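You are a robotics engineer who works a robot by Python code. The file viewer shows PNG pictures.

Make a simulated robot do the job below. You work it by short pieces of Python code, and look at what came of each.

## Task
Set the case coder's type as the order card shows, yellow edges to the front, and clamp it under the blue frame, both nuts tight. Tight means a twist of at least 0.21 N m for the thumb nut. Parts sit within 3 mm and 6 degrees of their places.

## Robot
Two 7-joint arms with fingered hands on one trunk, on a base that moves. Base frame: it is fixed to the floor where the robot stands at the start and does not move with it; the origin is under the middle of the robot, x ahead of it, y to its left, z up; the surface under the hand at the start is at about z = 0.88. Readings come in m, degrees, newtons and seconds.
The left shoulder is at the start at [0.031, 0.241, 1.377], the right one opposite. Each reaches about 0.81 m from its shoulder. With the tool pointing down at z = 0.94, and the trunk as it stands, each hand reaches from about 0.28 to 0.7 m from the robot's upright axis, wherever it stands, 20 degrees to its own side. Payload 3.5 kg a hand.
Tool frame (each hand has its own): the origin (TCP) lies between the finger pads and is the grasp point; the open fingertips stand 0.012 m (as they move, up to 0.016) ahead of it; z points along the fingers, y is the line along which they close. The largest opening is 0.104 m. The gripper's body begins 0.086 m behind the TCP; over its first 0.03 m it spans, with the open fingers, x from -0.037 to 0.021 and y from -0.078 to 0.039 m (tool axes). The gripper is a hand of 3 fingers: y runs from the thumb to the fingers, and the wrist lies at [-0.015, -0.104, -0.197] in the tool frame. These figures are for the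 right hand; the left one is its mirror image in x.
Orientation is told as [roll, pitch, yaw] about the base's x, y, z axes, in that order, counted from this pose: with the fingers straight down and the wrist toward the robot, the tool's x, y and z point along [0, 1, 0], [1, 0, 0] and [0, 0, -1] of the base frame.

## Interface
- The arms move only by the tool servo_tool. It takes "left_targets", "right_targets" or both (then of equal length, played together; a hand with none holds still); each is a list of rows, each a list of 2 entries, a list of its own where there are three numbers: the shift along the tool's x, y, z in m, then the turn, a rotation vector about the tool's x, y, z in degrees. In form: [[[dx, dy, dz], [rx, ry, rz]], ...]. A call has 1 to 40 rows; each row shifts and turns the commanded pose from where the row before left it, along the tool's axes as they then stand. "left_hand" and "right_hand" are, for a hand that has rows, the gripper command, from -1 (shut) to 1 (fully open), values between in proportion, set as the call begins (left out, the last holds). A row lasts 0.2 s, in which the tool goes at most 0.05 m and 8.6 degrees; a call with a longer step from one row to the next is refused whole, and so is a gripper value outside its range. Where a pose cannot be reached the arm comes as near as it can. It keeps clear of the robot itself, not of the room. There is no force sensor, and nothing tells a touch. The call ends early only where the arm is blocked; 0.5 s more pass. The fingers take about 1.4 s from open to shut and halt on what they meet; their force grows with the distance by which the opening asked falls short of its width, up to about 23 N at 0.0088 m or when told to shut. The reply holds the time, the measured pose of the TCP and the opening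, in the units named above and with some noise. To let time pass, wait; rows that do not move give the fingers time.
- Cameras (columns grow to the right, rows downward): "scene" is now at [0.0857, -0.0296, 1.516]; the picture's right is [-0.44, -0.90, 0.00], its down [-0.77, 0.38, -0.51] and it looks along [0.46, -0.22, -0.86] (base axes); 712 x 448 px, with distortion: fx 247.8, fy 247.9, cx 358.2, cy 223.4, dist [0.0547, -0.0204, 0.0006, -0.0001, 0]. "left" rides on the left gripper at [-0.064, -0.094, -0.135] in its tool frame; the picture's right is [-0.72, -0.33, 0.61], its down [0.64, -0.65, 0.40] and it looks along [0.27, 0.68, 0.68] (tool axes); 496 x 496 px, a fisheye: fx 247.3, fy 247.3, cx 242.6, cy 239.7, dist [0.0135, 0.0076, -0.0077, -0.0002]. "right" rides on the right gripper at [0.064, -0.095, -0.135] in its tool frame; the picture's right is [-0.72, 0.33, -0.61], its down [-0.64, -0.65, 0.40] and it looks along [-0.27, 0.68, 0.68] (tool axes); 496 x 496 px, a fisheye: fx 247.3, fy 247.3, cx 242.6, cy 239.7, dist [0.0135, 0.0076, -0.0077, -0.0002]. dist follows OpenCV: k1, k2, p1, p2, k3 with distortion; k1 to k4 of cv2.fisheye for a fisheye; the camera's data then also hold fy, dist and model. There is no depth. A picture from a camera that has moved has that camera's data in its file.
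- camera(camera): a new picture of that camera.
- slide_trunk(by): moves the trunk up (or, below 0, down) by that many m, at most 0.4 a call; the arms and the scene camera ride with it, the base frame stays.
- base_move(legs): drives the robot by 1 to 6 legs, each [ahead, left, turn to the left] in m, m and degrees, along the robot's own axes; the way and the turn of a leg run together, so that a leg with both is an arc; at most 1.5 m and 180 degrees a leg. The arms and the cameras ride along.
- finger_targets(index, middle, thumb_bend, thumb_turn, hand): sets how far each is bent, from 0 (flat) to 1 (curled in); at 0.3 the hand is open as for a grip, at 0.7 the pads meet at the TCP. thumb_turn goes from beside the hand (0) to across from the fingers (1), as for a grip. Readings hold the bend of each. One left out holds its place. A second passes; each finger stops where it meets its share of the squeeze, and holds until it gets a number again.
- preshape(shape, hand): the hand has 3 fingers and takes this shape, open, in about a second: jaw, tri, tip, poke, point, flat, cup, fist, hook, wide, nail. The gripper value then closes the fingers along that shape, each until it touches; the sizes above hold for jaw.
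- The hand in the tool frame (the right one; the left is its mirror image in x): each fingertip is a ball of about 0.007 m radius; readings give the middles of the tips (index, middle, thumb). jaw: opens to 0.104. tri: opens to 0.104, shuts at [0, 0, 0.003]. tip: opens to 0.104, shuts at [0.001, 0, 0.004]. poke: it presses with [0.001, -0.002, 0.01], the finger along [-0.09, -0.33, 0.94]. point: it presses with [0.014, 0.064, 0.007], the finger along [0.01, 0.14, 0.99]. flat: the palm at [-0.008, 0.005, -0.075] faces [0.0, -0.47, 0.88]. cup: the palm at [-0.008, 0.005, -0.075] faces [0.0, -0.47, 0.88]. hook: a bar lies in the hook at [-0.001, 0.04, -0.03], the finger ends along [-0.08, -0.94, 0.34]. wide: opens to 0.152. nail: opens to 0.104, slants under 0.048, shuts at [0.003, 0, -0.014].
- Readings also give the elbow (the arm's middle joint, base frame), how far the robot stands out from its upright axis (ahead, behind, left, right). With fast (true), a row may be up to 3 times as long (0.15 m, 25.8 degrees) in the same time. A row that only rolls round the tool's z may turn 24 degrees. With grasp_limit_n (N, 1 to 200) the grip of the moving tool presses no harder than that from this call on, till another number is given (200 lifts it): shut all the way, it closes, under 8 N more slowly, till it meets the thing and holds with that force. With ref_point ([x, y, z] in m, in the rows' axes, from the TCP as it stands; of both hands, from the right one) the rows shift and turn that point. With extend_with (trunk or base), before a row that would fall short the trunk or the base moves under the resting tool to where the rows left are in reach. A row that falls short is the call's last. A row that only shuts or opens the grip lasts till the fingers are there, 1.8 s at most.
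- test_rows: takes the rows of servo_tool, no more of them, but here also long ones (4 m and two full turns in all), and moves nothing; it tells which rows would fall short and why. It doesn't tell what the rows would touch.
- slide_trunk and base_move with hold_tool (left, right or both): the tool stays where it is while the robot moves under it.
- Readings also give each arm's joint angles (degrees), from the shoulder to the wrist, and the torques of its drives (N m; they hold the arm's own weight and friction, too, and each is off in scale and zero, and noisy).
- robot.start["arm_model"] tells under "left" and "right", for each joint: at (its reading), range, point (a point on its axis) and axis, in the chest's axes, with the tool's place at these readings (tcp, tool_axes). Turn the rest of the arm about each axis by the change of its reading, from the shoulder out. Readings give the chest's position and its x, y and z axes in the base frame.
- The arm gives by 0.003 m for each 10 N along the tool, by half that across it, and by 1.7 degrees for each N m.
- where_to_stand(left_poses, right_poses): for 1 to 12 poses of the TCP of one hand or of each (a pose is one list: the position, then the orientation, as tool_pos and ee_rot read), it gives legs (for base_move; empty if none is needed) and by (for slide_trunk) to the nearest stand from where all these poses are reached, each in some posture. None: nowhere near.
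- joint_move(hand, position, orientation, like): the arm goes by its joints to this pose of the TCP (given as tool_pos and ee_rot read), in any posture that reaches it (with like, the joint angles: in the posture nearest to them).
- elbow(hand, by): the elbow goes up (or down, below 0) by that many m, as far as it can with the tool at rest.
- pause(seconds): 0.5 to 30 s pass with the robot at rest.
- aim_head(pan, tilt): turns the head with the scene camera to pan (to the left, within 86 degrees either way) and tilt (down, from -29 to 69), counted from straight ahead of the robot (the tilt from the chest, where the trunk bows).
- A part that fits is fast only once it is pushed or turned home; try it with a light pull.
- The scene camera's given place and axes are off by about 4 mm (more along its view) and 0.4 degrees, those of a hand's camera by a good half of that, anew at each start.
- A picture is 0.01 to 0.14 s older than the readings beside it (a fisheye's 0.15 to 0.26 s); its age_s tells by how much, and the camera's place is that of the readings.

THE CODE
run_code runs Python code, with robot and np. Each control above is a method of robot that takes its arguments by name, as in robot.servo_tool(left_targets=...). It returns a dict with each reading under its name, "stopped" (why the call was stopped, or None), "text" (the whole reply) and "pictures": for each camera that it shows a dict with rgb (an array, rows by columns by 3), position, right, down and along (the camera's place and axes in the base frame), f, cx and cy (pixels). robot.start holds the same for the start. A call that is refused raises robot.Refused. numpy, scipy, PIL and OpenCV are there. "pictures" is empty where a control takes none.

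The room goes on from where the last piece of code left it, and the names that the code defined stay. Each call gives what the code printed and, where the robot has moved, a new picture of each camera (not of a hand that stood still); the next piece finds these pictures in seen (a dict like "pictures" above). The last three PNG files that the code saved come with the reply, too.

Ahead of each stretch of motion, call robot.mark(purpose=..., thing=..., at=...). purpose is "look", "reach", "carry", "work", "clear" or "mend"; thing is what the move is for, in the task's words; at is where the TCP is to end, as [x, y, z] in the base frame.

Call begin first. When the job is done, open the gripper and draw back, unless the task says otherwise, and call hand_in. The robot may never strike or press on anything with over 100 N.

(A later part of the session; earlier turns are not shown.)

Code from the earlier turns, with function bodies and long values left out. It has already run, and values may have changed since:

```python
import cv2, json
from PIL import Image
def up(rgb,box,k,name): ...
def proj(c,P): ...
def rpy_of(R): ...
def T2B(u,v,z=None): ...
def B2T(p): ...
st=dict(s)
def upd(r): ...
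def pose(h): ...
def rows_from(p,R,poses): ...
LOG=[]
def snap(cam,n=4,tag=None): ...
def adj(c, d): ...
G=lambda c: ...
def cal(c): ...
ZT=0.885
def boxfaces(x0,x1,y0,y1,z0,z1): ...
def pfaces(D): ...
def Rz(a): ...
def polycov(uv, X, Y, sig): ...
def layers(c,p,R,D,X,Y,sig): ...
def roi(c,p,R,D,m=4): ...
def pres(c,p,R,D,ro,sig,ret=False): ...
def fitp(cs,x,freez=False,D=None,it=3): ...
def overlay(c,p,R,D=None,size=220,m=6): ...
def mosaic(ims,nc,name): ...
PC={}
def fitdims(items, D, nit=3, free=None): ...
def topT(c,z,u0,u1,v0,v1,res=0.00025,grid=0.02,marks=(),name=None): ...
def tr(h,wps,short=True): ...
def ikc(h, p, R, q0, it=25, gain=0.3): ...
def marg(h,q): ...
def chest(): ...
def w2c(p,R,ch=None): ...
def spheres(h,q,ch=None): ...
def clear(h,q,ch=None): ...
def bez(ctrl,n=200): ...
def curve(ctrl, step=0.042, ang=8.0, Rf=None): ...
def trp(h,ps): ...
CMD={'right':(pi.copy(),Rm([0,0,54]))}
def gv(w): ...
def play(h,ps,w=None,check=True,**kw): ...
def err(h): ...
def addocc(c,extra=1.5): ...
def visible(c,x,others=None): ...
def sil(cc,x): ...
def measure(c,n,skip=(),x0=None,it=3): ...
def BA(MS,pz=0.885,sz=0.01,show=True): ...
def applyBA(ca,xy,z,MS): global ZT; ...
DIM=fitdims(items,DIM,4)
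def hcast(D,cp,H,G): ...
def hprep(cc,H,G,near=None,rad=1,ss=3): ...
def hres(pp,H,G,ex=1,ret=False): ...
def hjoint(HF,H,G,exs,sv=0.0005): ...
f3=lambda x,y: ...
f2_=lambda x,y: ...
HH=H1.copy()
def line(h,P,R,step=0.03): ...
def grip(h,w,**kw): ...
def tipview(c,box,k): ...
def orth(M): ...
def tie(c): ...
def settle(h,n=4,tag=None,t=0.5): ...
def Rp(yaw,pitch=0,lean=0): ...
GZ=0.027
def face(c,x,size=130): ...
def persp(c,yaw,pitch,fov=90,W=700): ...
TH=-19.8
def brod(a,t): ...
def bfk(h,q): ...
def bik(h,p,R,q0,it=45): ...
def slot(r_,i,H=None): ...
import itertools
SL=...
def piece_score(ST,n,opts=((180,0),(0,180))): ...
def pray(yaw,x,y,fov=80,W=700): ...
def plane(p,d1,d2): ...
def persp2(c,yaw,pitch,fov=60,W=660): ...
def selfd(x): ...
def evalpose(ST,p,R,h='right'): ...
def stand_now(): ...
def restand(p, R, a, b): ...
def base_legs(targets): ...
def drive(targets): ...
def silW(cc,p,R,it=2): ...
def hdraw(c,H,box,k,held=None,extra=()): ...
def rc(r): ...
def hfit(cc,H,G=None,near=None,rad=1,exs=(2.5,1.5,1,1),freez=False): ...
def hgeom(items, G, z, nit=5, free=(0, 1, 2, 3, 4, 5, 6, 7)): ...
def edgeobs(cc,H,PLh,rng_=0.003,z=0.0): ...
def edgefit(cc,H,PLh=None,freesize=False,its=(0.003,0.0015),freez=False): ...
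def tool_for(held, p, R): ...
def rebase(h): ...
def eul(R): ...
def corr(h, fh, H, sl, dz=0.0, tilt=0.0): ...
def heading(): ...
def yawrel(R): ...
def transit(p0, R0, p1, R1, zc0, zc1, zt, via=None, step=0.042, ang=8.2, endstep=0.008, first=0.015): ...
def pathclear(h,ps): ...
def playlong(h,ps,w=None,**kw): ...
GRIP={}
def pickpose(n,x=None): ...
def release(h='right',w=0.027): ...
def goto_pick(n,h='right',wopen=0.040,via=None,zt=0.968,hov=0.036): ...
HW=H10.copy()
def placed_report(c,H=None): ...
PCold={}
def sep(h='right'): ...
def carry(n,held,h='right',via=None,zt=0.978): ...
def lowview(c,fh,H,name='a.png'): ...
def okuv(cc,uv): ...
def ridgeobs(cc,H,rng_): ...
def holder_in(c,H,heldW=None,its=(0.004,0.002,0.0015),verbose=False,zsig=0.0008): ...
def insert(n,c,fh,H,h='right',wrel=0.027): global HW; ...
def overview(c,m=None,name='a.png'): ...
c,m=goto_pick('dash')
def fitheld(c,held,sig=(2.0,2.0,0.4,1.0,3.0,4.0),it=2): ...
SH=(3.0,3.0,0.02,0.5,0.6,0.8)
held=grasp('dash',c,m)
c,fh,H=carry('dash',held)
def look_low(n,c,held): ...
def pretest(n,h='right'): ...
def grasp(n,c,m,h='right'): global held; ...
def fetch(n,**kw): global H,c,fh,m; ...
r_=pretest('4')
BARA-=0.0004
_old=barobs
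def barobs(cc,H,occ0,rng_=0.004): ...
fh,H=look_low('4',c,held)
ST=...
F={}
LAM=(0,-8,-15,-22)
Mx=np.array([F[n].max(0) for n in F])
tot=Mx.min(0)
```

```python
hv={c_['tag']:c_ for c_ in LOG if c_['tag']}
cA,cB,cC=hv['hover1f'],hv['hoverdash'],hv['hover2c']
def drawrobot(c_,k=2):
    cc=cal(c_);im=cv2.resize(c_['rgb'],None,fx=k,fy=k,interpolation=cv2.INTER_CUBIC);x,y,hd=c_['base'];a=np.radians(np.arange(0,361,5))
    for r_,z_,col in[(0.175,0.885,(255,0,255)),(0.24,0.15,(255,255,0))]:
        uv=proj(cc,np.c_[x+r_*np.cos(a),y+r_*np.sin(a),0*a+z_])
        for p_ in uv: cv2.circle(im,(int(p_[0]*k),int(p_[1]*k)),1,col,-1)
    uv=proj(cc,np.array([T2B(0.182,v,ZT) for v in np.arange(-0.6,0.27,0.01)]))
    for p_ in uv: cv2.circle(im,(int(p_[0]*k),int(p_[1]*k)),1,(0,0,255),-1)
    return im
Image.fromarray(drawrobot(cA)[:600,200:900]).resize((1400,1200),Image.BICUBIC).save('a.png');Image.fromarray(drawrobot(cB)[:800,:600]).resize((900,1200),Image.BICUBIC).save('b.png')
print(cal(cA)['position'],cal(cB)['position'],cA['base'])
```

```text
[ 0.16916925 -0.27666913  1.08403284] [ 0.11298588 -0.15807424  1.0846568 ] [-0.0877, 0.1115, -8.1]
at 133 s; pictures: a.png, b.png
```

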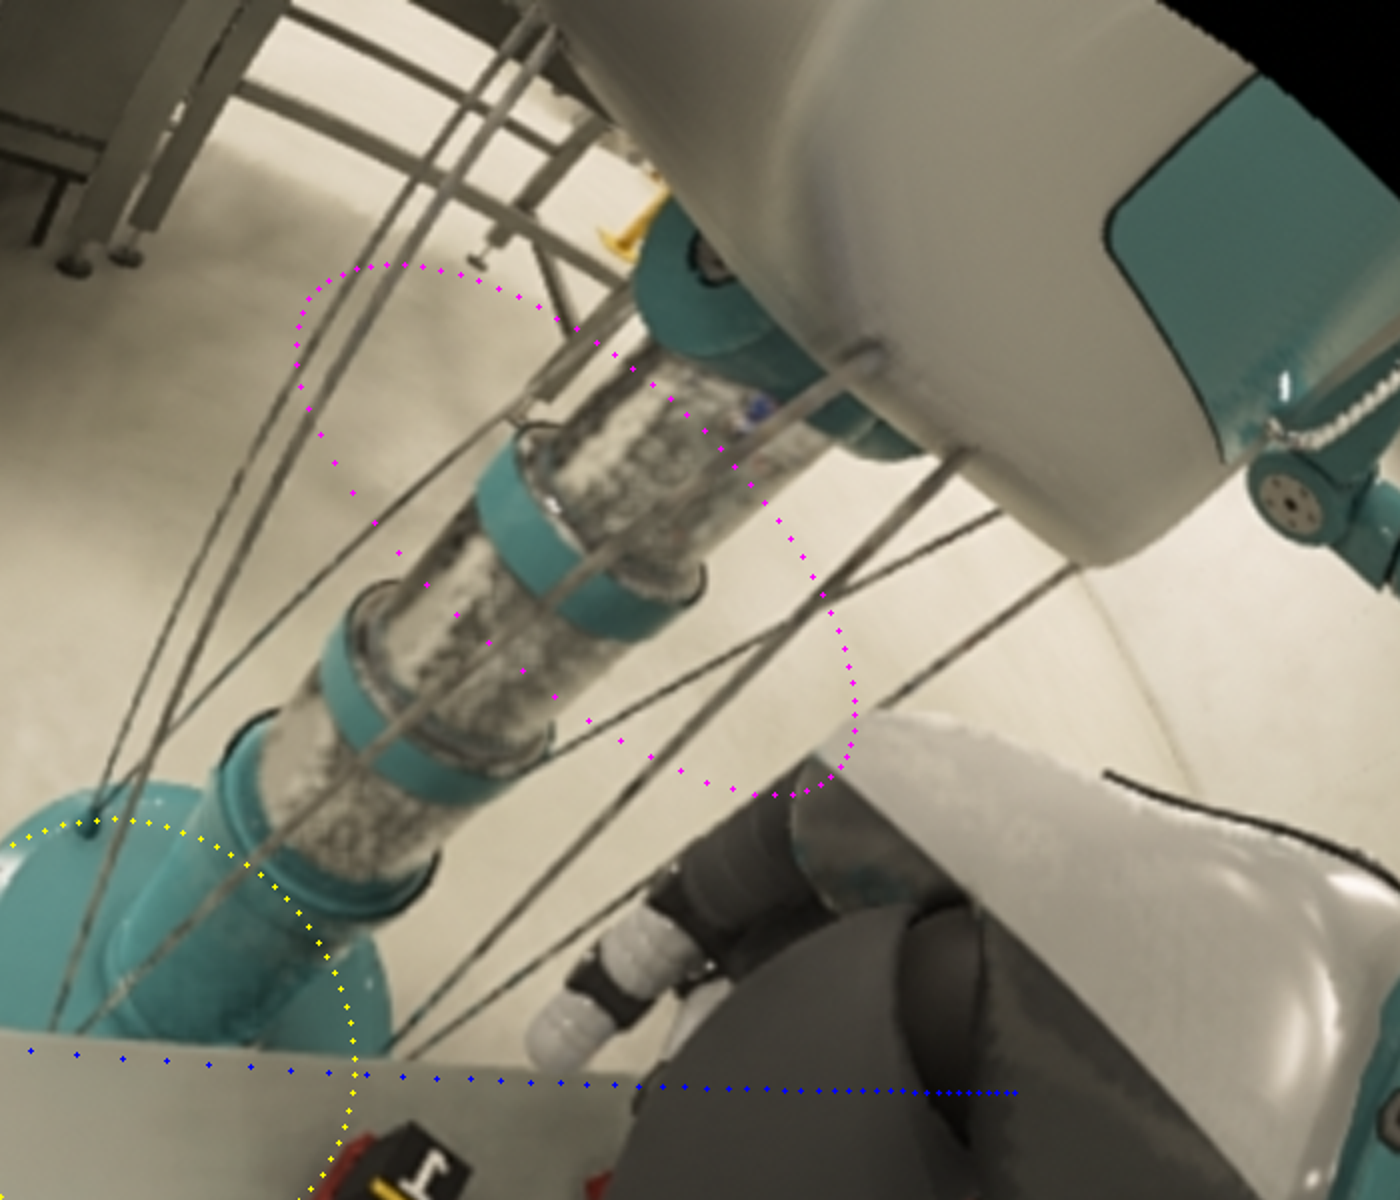

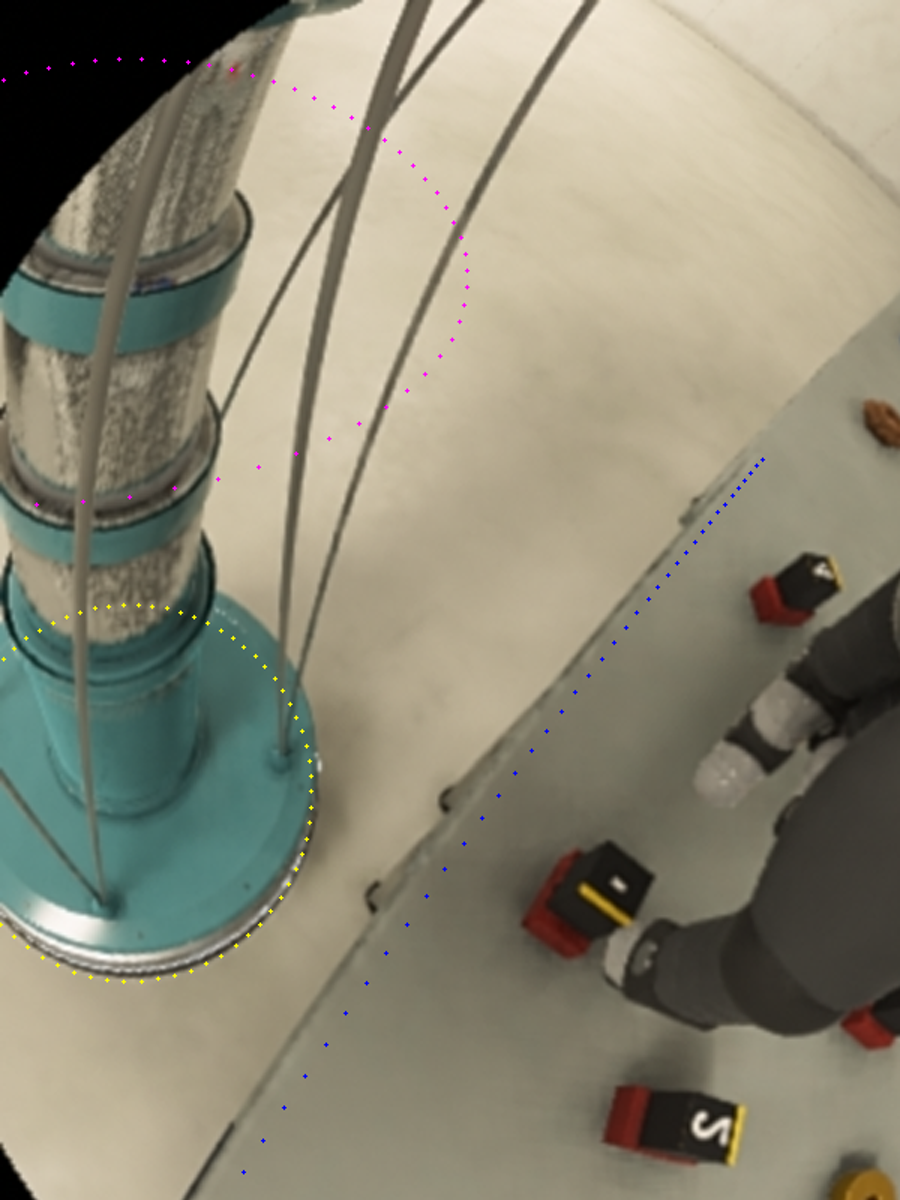

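```python
def base_legs(targets):
    a=stand_now();legs=[]
    for b in targets:
        d=Rz(-a[2])[:2,:2]@(np.array(b[:2])-a[:2]);th=np.radians(b[2]-a[2])
        if abs(th)>1e-3: d=np.linalg.solve(np.array([[np.sin(th),-(1-np.cos(th))],[1-np.cos(th),np.sin(th)]])/th,d)
        legs.append([float(d[0]),float(d[1]),float(b[2]-a[2])]);a=np.array(b,float)
    return legs
def relp(a,l,z): x,y,hd=st['robot x, y, heading'];return np.r_[x,y,0]+Rz(hd)@[a,l,z]
GRIP['fdot']=(90,-10,0);GRIP['f2']=(90,-19,0)
SF=np.array([-0.012,-0.40,75.]);DZ=-0.09
# emulate the far stand from here
def emu(p,R,S,dz): P,Q=restand(p,R,stand_now(),S);return P-[0,0,dz],Q
p,R=CMD['right'];P1,Q1=relp(0.25,-0.55,1.08),Rp(heading()+10)
ps=transit(p,R,P1,Q1,0.955,0,1.085,endstep=0.03);print(len(ps),pathclear('right',ps))
cur=(P1,Q1);ext=[]
for n in('fdot','f2'):
    P,Q=pickpose(n);hd=dict(t=Q.T@(PC[n][:3]-P),R=Q.T@Rz(PC[n][3]));P2,Q2=tool_for(hd,slot(*SL[n],HW),Rz(HW[3]+180));print(n,P,rpy_of(Q),P2,rpy_of(Q2))
    ext.append([emu(*x,SF,DZ) for x in[(P+[0,0,.05],Q),(P,Q),(P+[0,0,.06],Q),(T2B(0.55,-0.40,0.98),Rp(TH+150,0,GRIP[n][1])),(T2B(0.42,-0.35,0.98),Rp(TH+220,0,GRIP[n][1])),(P2+[0,0,.05],Q2),(P2,Q2),(P2+[0,0,.05],Q2),(T2B(0.5,-0.40,0.98),Rp(TH+170,0,GRIP[n][1]))]])
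print(trp('right',ps[2::4]+[ps[-1]]+ext[0]));print(trp('right',ps[2::4]+[ps[-1]]+ext[1]))
```

```text
24 (0.177, 'fore', 'cam-trunk', 0.319)
fdot [ 0.64039049 -0.4524353   0.91235084] [-10.           0.          54.82153491] [ 0.24901429 -0.32054514  0.9231    ] [ -10.           -0.         -110.02405015]
f2 [ 0.67512155 -0.42263873  0.91235084] [-19.           0.          75.39964848] [ 0.2116055  -0.42319086  0.9231    ] [ -19.            0.         -110.02405015]
every row is in reach
every row is in reach
at 133 s; pictures: scene
```

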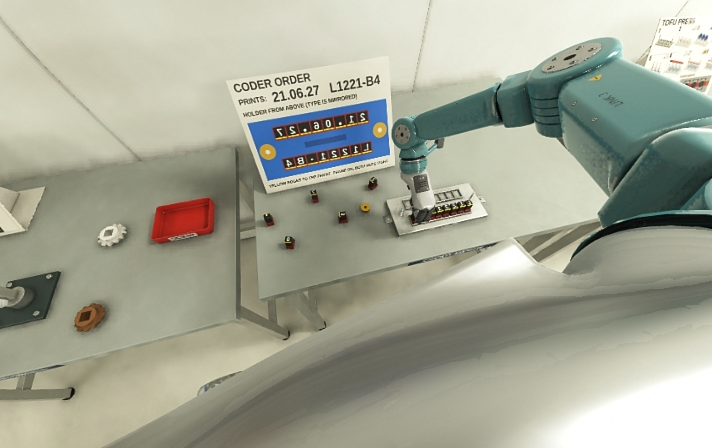

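```python
def pickpose(n,x=None):
    x=PC[n] if x is None else x;dy,lam,pit=GRIP[n];Q=Rp(x[3]+dy,pit,lam);return np.r_[x[:2],ZT+0.0235]-Q@[0,0,0.0035],Q
robot.mark(purpose='reach',thing='type . behind the card',at=pickpose('fdot')[0].tolist())
play('right',ps,w=0.036)
drive([SF])
def trunk(by):
    r=upd(robot.slide_trunk(by=by))
    for h in CMD: rebase(h)
    print('chest',st['chest position'],st['chest axes'][0],st['trunk travel left (down, up)'])
trunk(DZ)
c=settle('right',3,'atF');print(stand_now(),B2T(c['tp']),c['q'])
for n in('fdot','f2','1r','3'):
    if visible(c,PC[n]): print(n,((measure(c,n)['x']-PC[n])*[1e3,1e3,0,1]).round(1))
up(c['rgb'],(0,0,496,496),2.4,'a.png')
```

```text
legs [[-0.261, -0.442, 63.3]] now [-0.0165 -0.3977 74.4   ] stands out [0.423, 0.24, 0.574, 0.639]
chest [-0.1329, -0.3483, 1.2845] [0.5769, 0.8136, -0.0726] [-0.378, 0.376]
[-0.01633353 -0.3977473  74.5       ] [ 0.58726653 -0.30627744  0.9891    ] [77.2, 122.3, -102.3, 111.4, 116.2, -29.2, -41.8]
3 [ 0.6 -2.4  0.  -0.4]
at 144 s; pictures: scene, right, left, a.png
```

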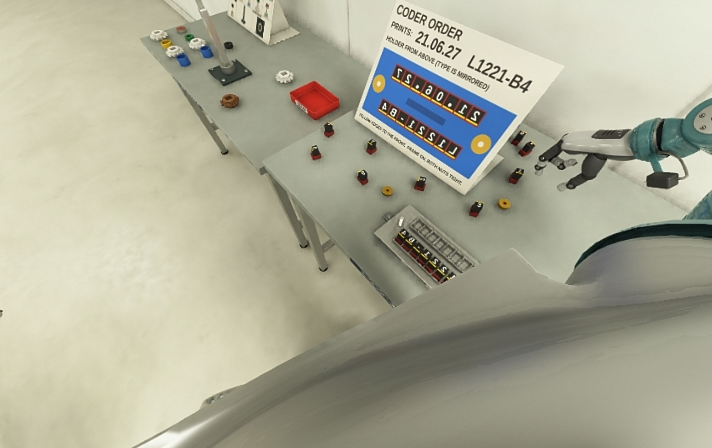

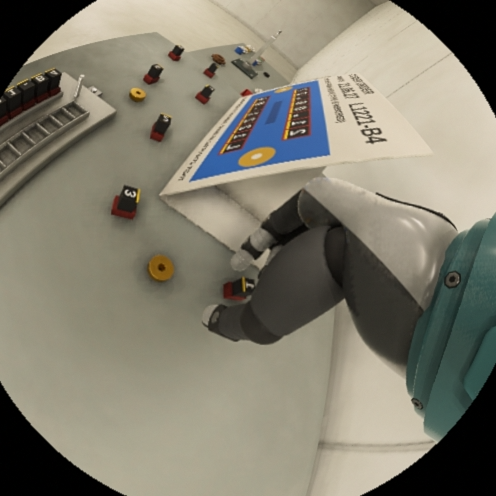

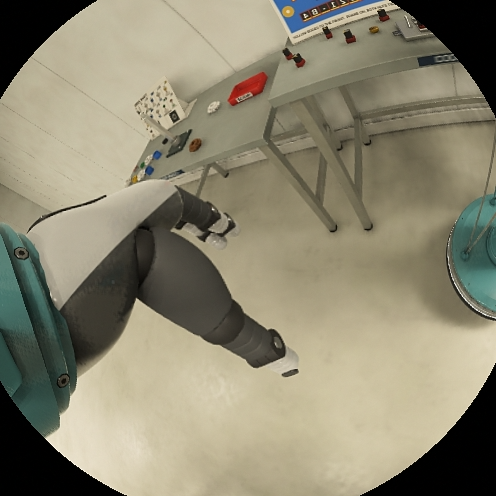

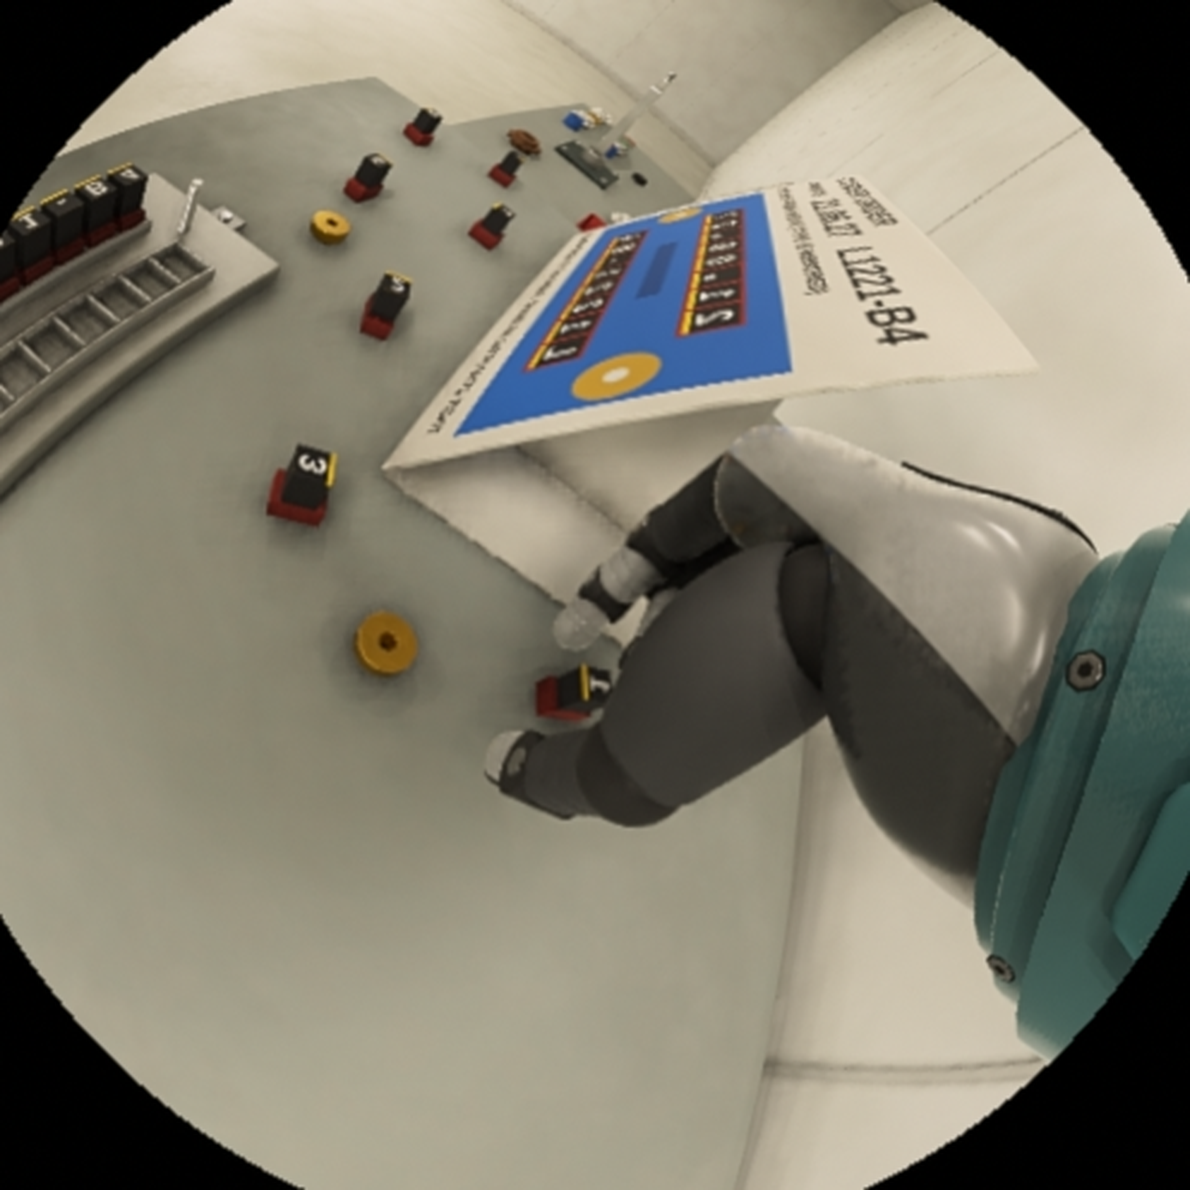

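```python
def pretest(n,h='right',via=None,via2=None,skipup=False):
    P,Q=pickpose(n);hd=dict(t=Q.T@(PC[n][:3]-P),R=Q.T@Rz(PC[n][3]));P2,Q2=tool_for(hd,slot(*SL[n],HW),Rz(HW[3]+180));p,R=CMD[h];up_=np.array([0,0,0.055]);p1=np.r_[p[:2],max(p[2],0.968)]
    ps=[(p1,R)]+transit(p1,R,P+up_*.8,Q,0,0,0.97,step=0.1,ang=14,endstep=1,first=1,via=via)+[(P,Q),(P+up_,Q)]+transit(P+up_,Q,P2+up_,Q2,0,0,0.978,step=0.1,ang=14,endstep=1,first=1,via=via2)+[(P2,Q2)]
    t=robot.test_rows(**{h+'_targets':rows_from(p,R,ps)})['text'];print(' clearance',pathclear(h,ps));return True if 'every row is in reach' in t else (len(ps),t)
def yawrel(R):
    y=np.degrees(np.arctan2(R[1,1],R[0,1]))-heading();return (y+115)%360-115
V1=T2B(0.72,-0.33);V2=T2B(0.60,-0.46)
print(pretest('fdot',via=V1,via2=V2));print(pretest('f2',via=V1,via2=V2));print(st['right_elbow'])
```

```text
clearance (0.058, 'fing', 'cam-trunk', 0.317)
True
 clearance (0.058, 'fing', 'cam-trunk', 0.291)
True
[0.2177, -0.7346, 1.32]
at 144 s; pictures: scene
```

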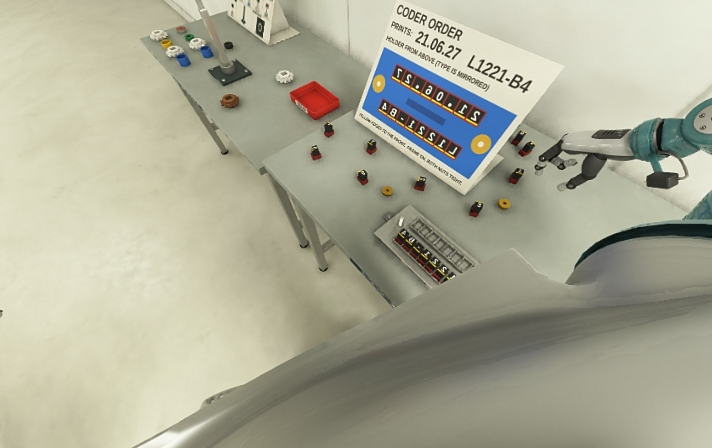

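```python
sc2=snap('scene',6);cs=cal(sc2);tp,tR=c['tp'],c['tR']
# resample the head picture onto the tool's x=0 plane
ys=np.arange(-0.08,0.08,0.0002);zs=np.arange(-0.11,0.03,0.0002);Yy,Zz=np.meshgrid(ys,zs)
ims=[]
for cc in(cs,cal(c)):
    uv=proj(cc,np.stack([0*Yy,Yy,Zz],-1)@tR.T+tp).astype(np.float32);im=cv2.remap(cc['rgb'],uv[...,0],uv[...,1],cv2.INTER_CUBIC)
    for t in c['tips']: cv2.circle(im,(int((t[1]+.08)/.0002),int((t[2]+.11)/.0002)),35,(0,255,255),1)
    for y in np.arange(-.06,.061,.02):
        for z_ in np.arange(-.08,.021,.02): cv2.circle(im,(int((y+.08)/.0002),int((z_+.11)/.0002)),2,(255,0,255),-1)
    ims.append(im)
Image.fromarray(np.hstack(ims)).resize((1400,612)).save('a.png');print(c['tips'],tR.T@(cs['position']-tp))
```

```text
[[-0.0004  0.0254  0.004 ]
 [-0.0093 -0.0037 -0.0463]
 [-0.0006 -0.026   0.0029]] [ 0.5421592  -0.04542867 -0.4233584 ]
at 144 s; pictures: a.png
```

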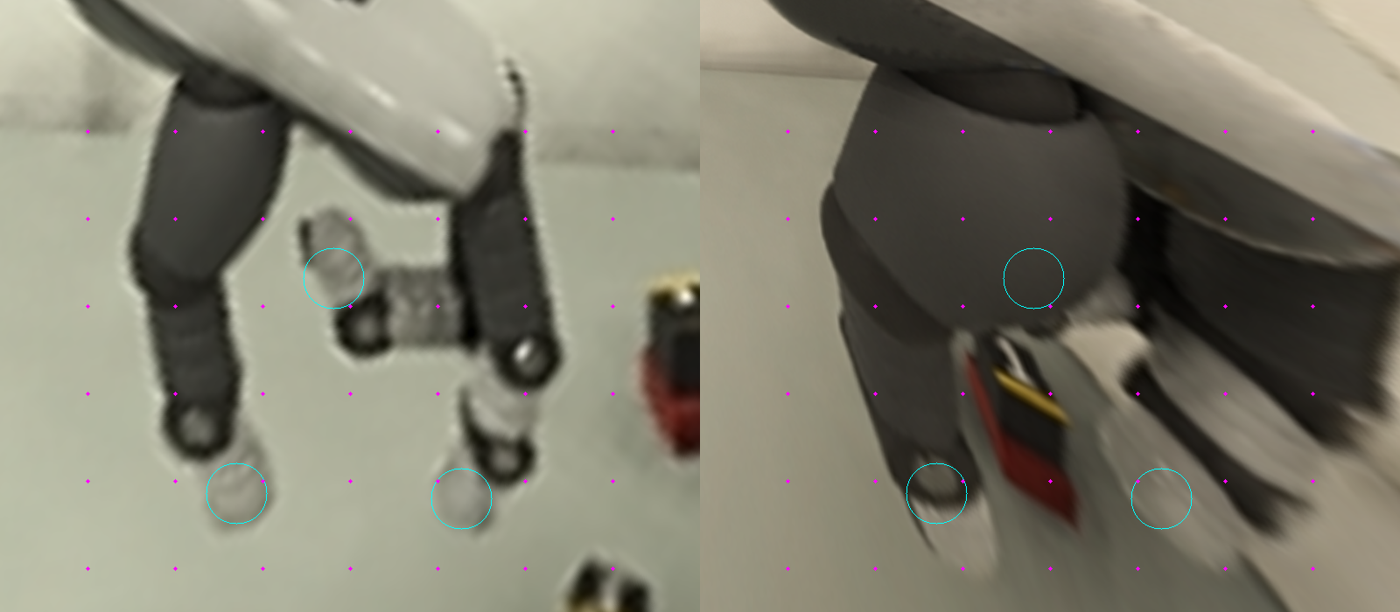

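```python
def fingers(w):
    yt=(w+0.0153)/2;S=[]
    for ch in([(0,yt,.004,.007),(0,yt+.0105,-.009,.0072),(0,yt+.016,-.033,.008)],[(0,-yt,.003,.007),(0,-yt-.009,-.016,.008),(0,-yt-.013,-.045,.01)]):
        ch=np.array(ch)
        for a,b in zip(ch[:-1],ch[1:]): S+=[a+(b-a)*t for t in np.linspace(0,1,6)]
    return np.array(S)
def fclear(P,Q,w,x):
    S=fingers(w);L=(S[:,:3]@Q.T+P-x[:3])@Rz(x[3]);d=[]
    for hs,z0,z1 in((DIM[:2]/2,0,DIM[2]),(DIM[3:5]/2,0,DIM[5])):
        d.append(np.linalg.norm(np.maximum(np.c_[np.abs(L[:,:2])-hs,L[:,2]-z1],0),axis=1)-S[:,3])
    return round(float(np.min(d))*1e3,1)
GH={}
def pickpose(n,x=None):
    x=PC[n] if x is None else x;dy,lam,pit=GRIP[n];Q=Rp(x[3]+dy,pit,lam);return np.r_[x[:2],ZT+GH.get(n,0.0235)]-Q@[0,0,0.0035],Q
for gh in(0.0235,0.0265):
    GH['fdot']=GH['f2']=gh
    print(gh,[(w,fclear(*pickpose('fdot'),w,PC['f2']),fclear(*pickpose('f2'),w,PC['fdot'])) for w in(0.024,0.027,0.03)])
GH['fdot']=0.0255;GH['f2']=0.0235
c,m=goto_pick('fdot',wopen=0.027,via=V1,zt=0.985,hov=0.040)
m_f2=measure(c,'f2');print(m_f2['x'],m_f2['e'],m['x'])
mosaic([overlay(m['cc'],m['x'][:3],Rz(m['x'][3]),size=300,m=12),face(c,m['x'],300),overlay(m_f2['cc'],m_f2['x'][:3],Rz(m_f2['x'][3]),size=300,m=12),face(c,m_f2['x'],300)],4,'b.png');up(c['rgb'],(0,0,496,496),2.4,'a.png')
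```

```text
0.0235 [(0.024, 1.6, 4.0), (0.027, 1.1, 3.5), (0.03, 0.5, 3.1)]
0.0265 [(0.024, 2.3, 5.5), (0.027, 1.5, 4.9), (0.03, 1.0, 4.4)]
fdot rows 8 (0.062, 'fing', 'cam-trunk', 0.333) seen-map [-1.6  0.4  0.  -0.7] e 7.3 err [-1.2  1.7  0. ] q [77.3, 90.9, -101.9, 69.3, 117.6, -26.8, -40.1]
[  0.67230083  -0.42264882   0.88535084 -13.72867243] 8.785451335268345 [  0.63882439  -0.45206919   0.88535084 -35.89153944]
at 146 s; pictures: scene, right, b.png, a.png
```

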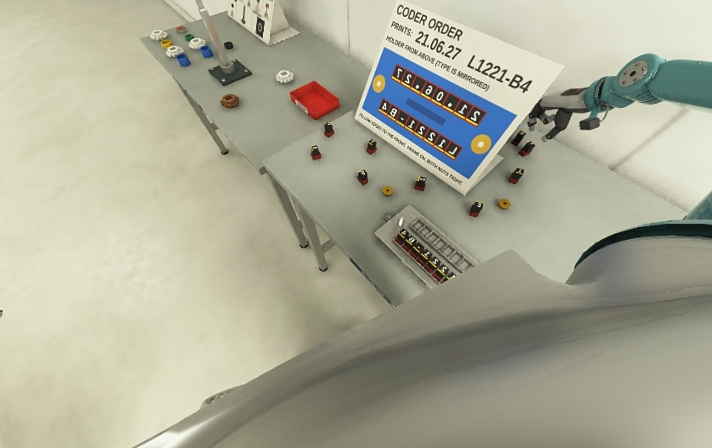

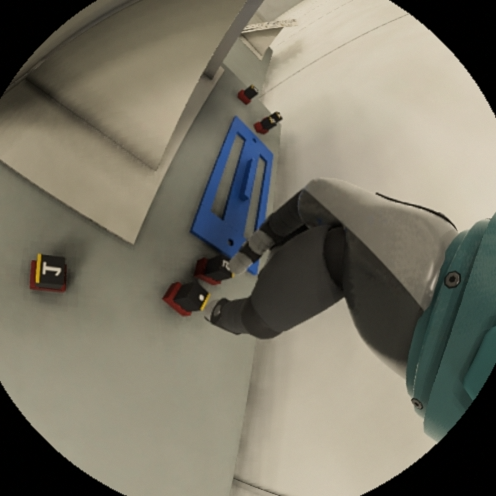

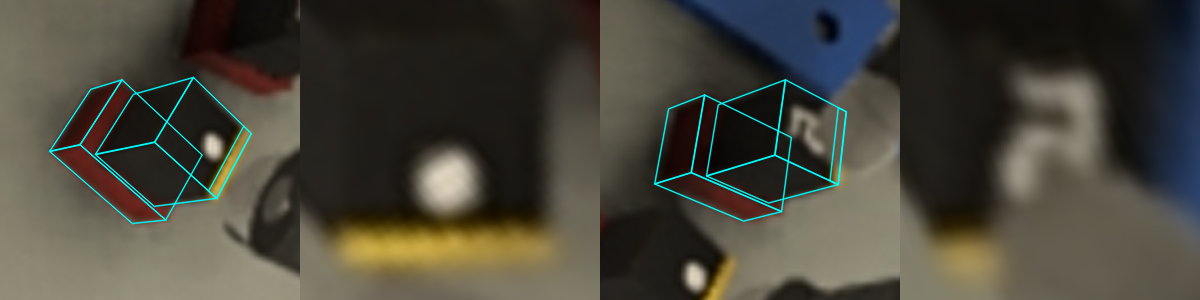

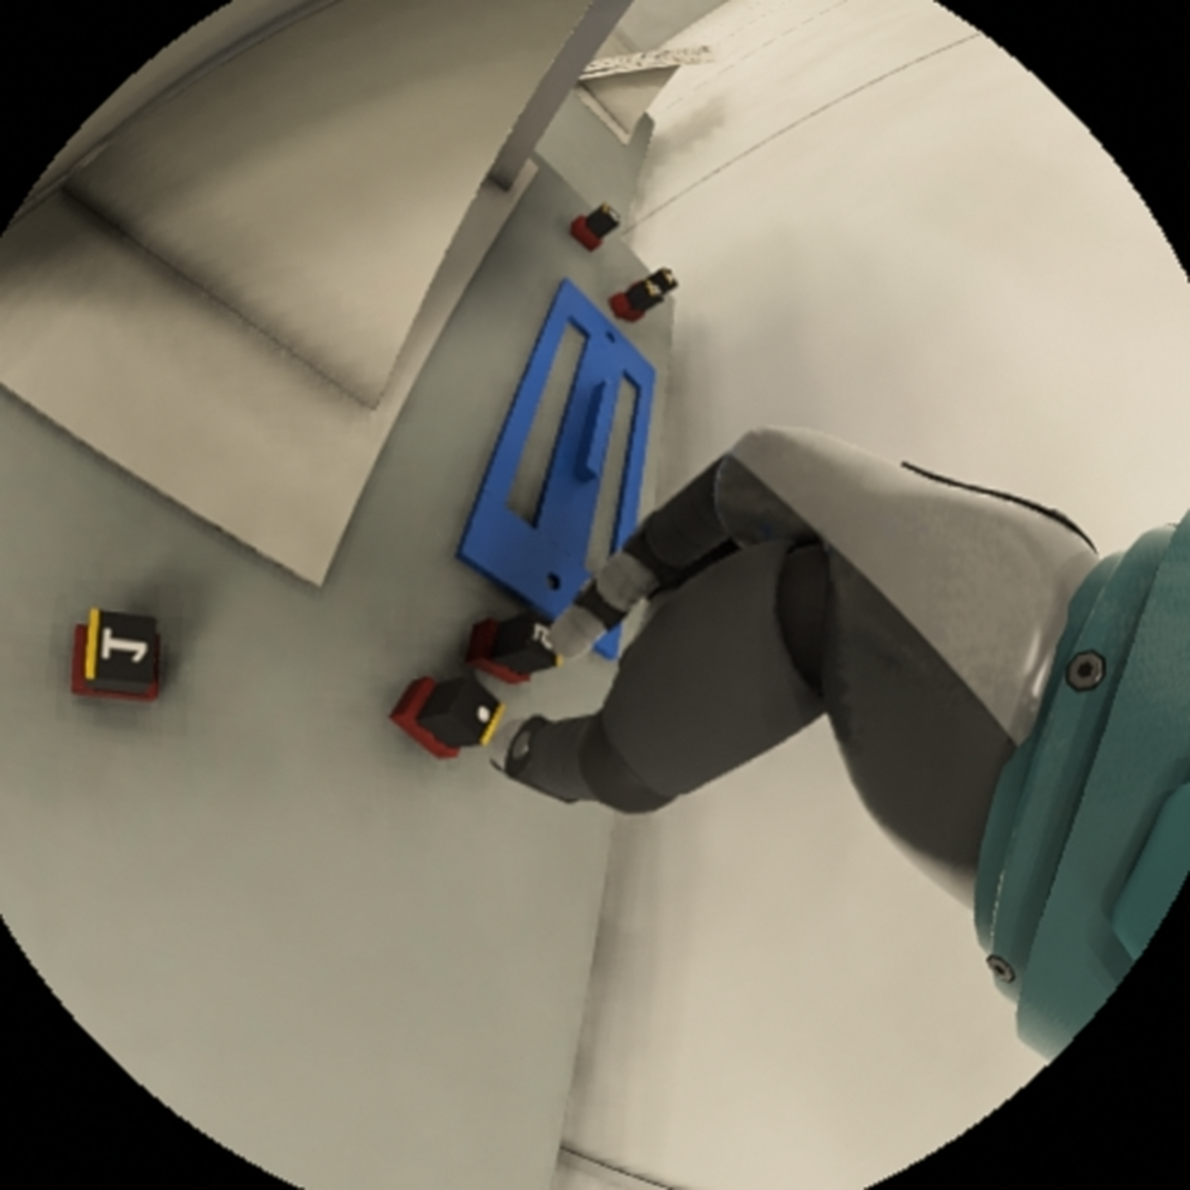

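```python
cF=c;PC['f5']=m_f2['x'].copy();del PC['f2'];PC['fdot']=m['x'].copy()
for lam in(-10,-16):
    GRIP['fdot']=(90,lam,0);P,Q=pickpose('fdot');Rh=Rp(m['x'][3]+90)
    print(lam,[((dx,dy),fclear(P+Rh@[dx*1e-3,dy*1e-3,0],Q,0.027,PC['f5']),fclear(P+Rh@[dx*1e-3,dy*1e-3,0],Q,0.027,m['x'])) for dx,dy in[(0,0),(0,-2),(1.5,-2),(1.5,-1)]])
print(pretest('fdot',via2=V2));print(st['right_width'],st['right_fingertips'])
up(c['rgb'],(225,75,295,145),14,'a.png')
```

```text
-10 [((0, 0), 0.0, 5.8), ((0, -2), 1.0, 3.8), ((1.5, -2), 2.3, 3.8), ((1.5, -1), 1.8, 4.8)]
-16 [((0, 0), 0.9, 5.8), ((0, -2), 1.9, 3.8), ((1.5, -2), 3.1, 3.8), ((1.5, -1), 2.7, 4.8)]
 clearance (0.049, 'cam', 'cam-trunk', 0.331)
True
0.0255 [[0.0005, 0.0208, 0.0042], [-0.0093, -0.0037, -0.0463], [-0.0002, -0.0208, 0.0025]]
at 146 s; pictures: scene, a.png
```

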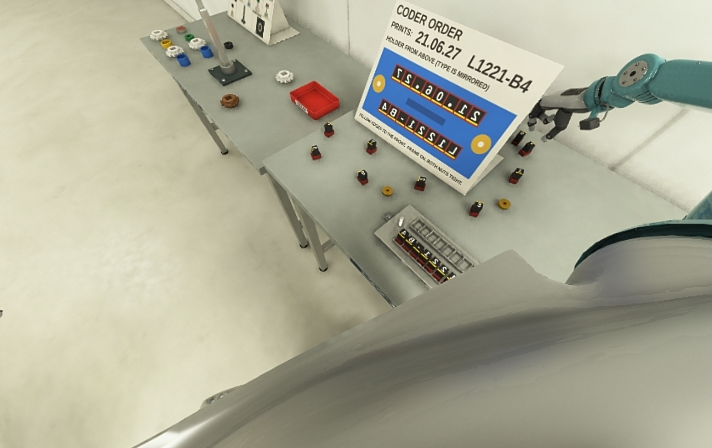

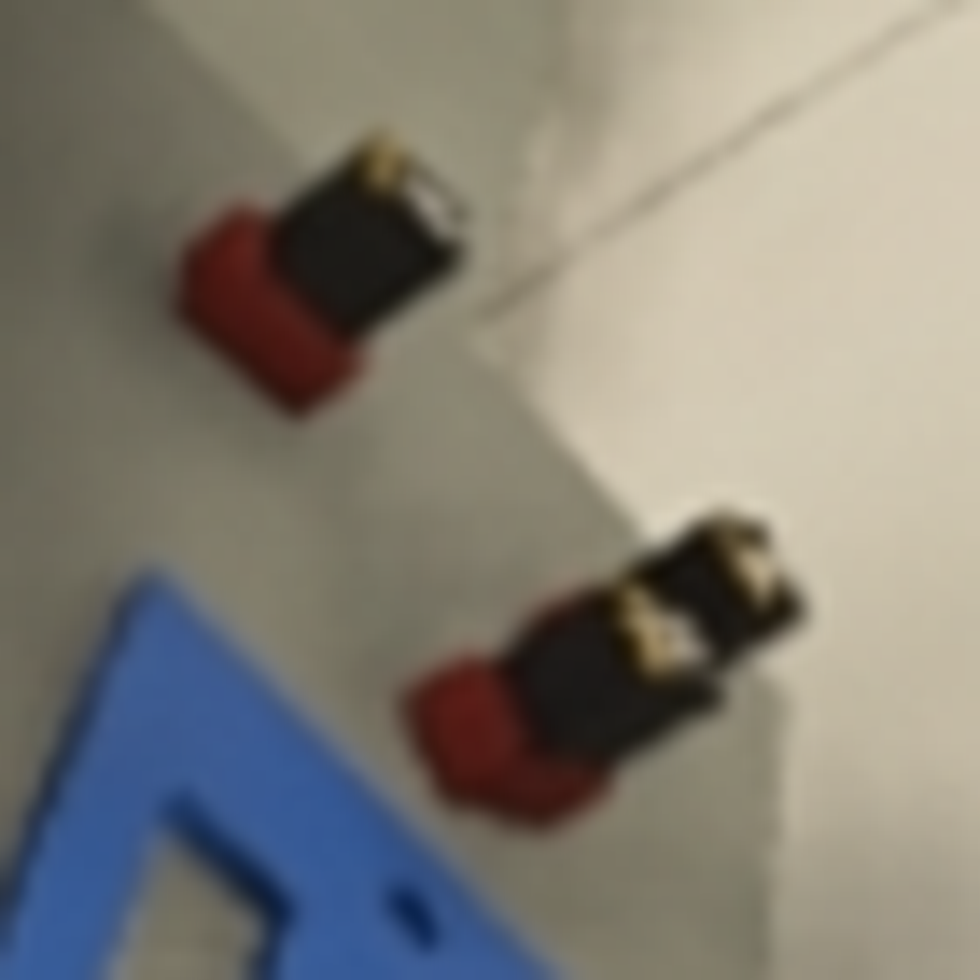

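```python
OFS={'fdot':(0.0015,-0.0015)}
def pickpose(n,x=None):
    x=PC[n] if x is None else x;dy,lam,pit=GRIP[n];Q=Rp(x[3]+dy,pit,lam);return np.r_[x[:2],ZT+GH.get(n,0.0235)]-Q@[0,0,0.0035]+Rp(x[3]+dy)@np.r_[OFS.get(n,(0,0)),0],Q
def grasp(n,c,m,h='right'):
    P,Q=pickpose(n,m['x']);cp,cR=CMD[h];P=cp+(P-c['tp'])*[1,1,0.5]+(P-cp)*[0,0,0.5];d=P[2]-cp[2]
    play(h,[(P+[0,0,-d*0.5],Q),(P+[0,0,0.004],Q),(P,Q)],check=False)
    cq=snap(h,1,'at'+n);cq['tp'],cq['tR']=pose(h);cq['tips']=np.array(st[h+'_fingertips']);addocc(tie(cq));mq=measure(cq,n,x0=m['x'],it=2)
    off=cq['tR'].T@(mq['x'][:3]+[0,0,GH.get(n,0.0235)]-cq['tp']);print(' at grip: off',(off*1e3).round(1),'e',round(mq['e'],1),'yaw',round(mq['x'][3]-m['x'][3],1))
    if mq['e']>14 or np.abs(off[:2]).max()>0.004: raise RuntimeError('piece not between the tips')
    grip(h,0.009,grasp_limit_n=6);tp,tR=pose(h);print(' width',st[h+'_width'],'sep',round(sep(h),4))
    x=m['x'].copy();x[:2]=0.5*(m['x'][:2]+mq['x'][:2]);t=tR.T@(x[:3]-tp);Rr=tR.T@Rz(x[3]);gp=t+Rr@[0,0,0.023];tips=np.array(st[h+'_fingertips']);t[1]+=(tips[0,1]+tips[2,1])/2-gp[1]
    global held
    held=dict(t=t,R=Rr)
    if not 0.0235<sep(h)<0.033: raise RuntimeError('bad grip')
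    PCold[n]=PC.pop(n);return held
grasp('fdot',c,m)
robot.mark(purpose='carry',thing='type .',at=(slot('b',3,HW)+[0,0,GZ]).tolist())
p,R=CMD['right'];play('right',[(p+[0,0,0.010],R),(p+[0,0,0.03],R),(p+[0,0,0.05]+np.r_[T2B(-0.003,-0.012),0],R),(p+[0,0,0.062]+np.r_[T2B(-0.012,-0.04),0],R)])
cF2=settle('right',4,'liftfdot');fh=fitheld(cF2,held,SH,it=3);print(fh['d'].round(2),fh['e'],sep())
cF2['occ']=cF2['occ']|silW(cal(cF2),*fh['W'],1)
m5=measure(cF2,'f5');print(m5['x'],PC['f5'],m5['e'])
mosaic([overlay(fh['cc'],*fh['W'],size=400,m=25),face(cF2,m5['x'],400)],2,'b.png');up(cF2['rgb'],(120,50,340,330),4.5,'a.png')
```

```text
at grip: off [-1.4  0.4  5. ] e 7.8 yaw -0.3
 width 0.0133 sep 0.0296
[-1.28  0.66  0.   -0.9   0.21 -1.29] 4.122546182911613 0.028925075626521708
[  0.67311229  -0.42294223   0.88535084 -15.03441756] [  0.67230083  -0.42264882   0.88535084 -13.72867243] 10.962835100774234
at 150 s; pictures: scene, right, b.png, a.png
```

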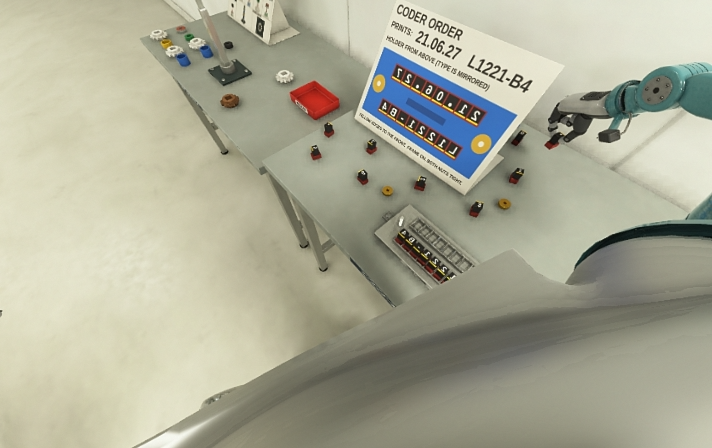

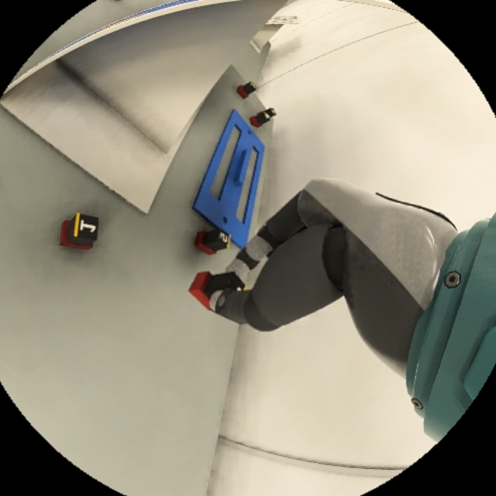

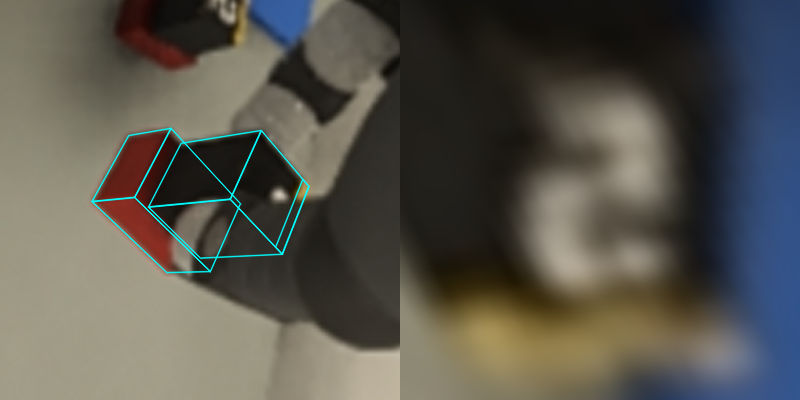

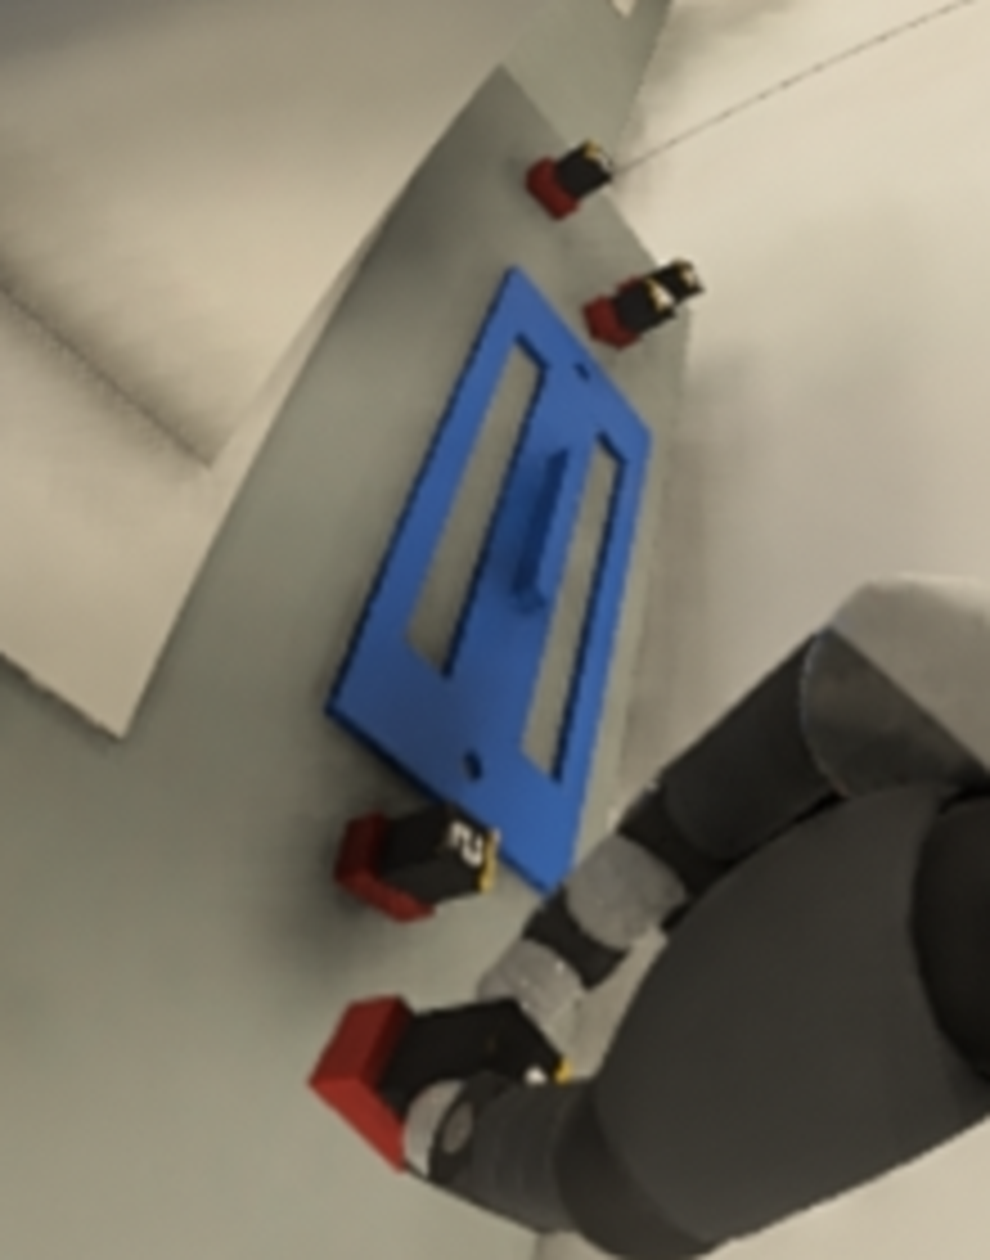

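```python
held=dict(t=fh['t'],R=fh['R'])
c,fh,H=carry('fdot',held,via=T2B(0.60,-0.44));lowview(c,fh,H)
```

```text
carried 27 (0.047, 'cam', 'cam-trunk', 0.334) width 0.0125 sep 0.0289 err [-0.8  0.5 -1.3]
 held [-0.1 -0.   0.   0.6  0.4 -0.6] e 7.6 free [-0.5  1.9  0.   8.9  4.5 -1.8] | b0:1/-0.3/0.0 b1:1/0.5/0.0 e0+1:29/0.1/0.5 e0-1:5/0.2/0.0 e1+1:8/-0.6/0.3 e1-1:1/1.3/0.0 r0:12/0.3/0.3 r1:8/0.0/0.1
 in pocket axes [-2.64  1.42 13.43] [-1.02  0.55  0.56] H shift [ 1.47 -1.36 -0.21 -0.03] q [90.0, 62.4, -114.7, 112.3, 109.8, -87.4, -154.2]
at 156 s; pictures: scene, right, a.png
```

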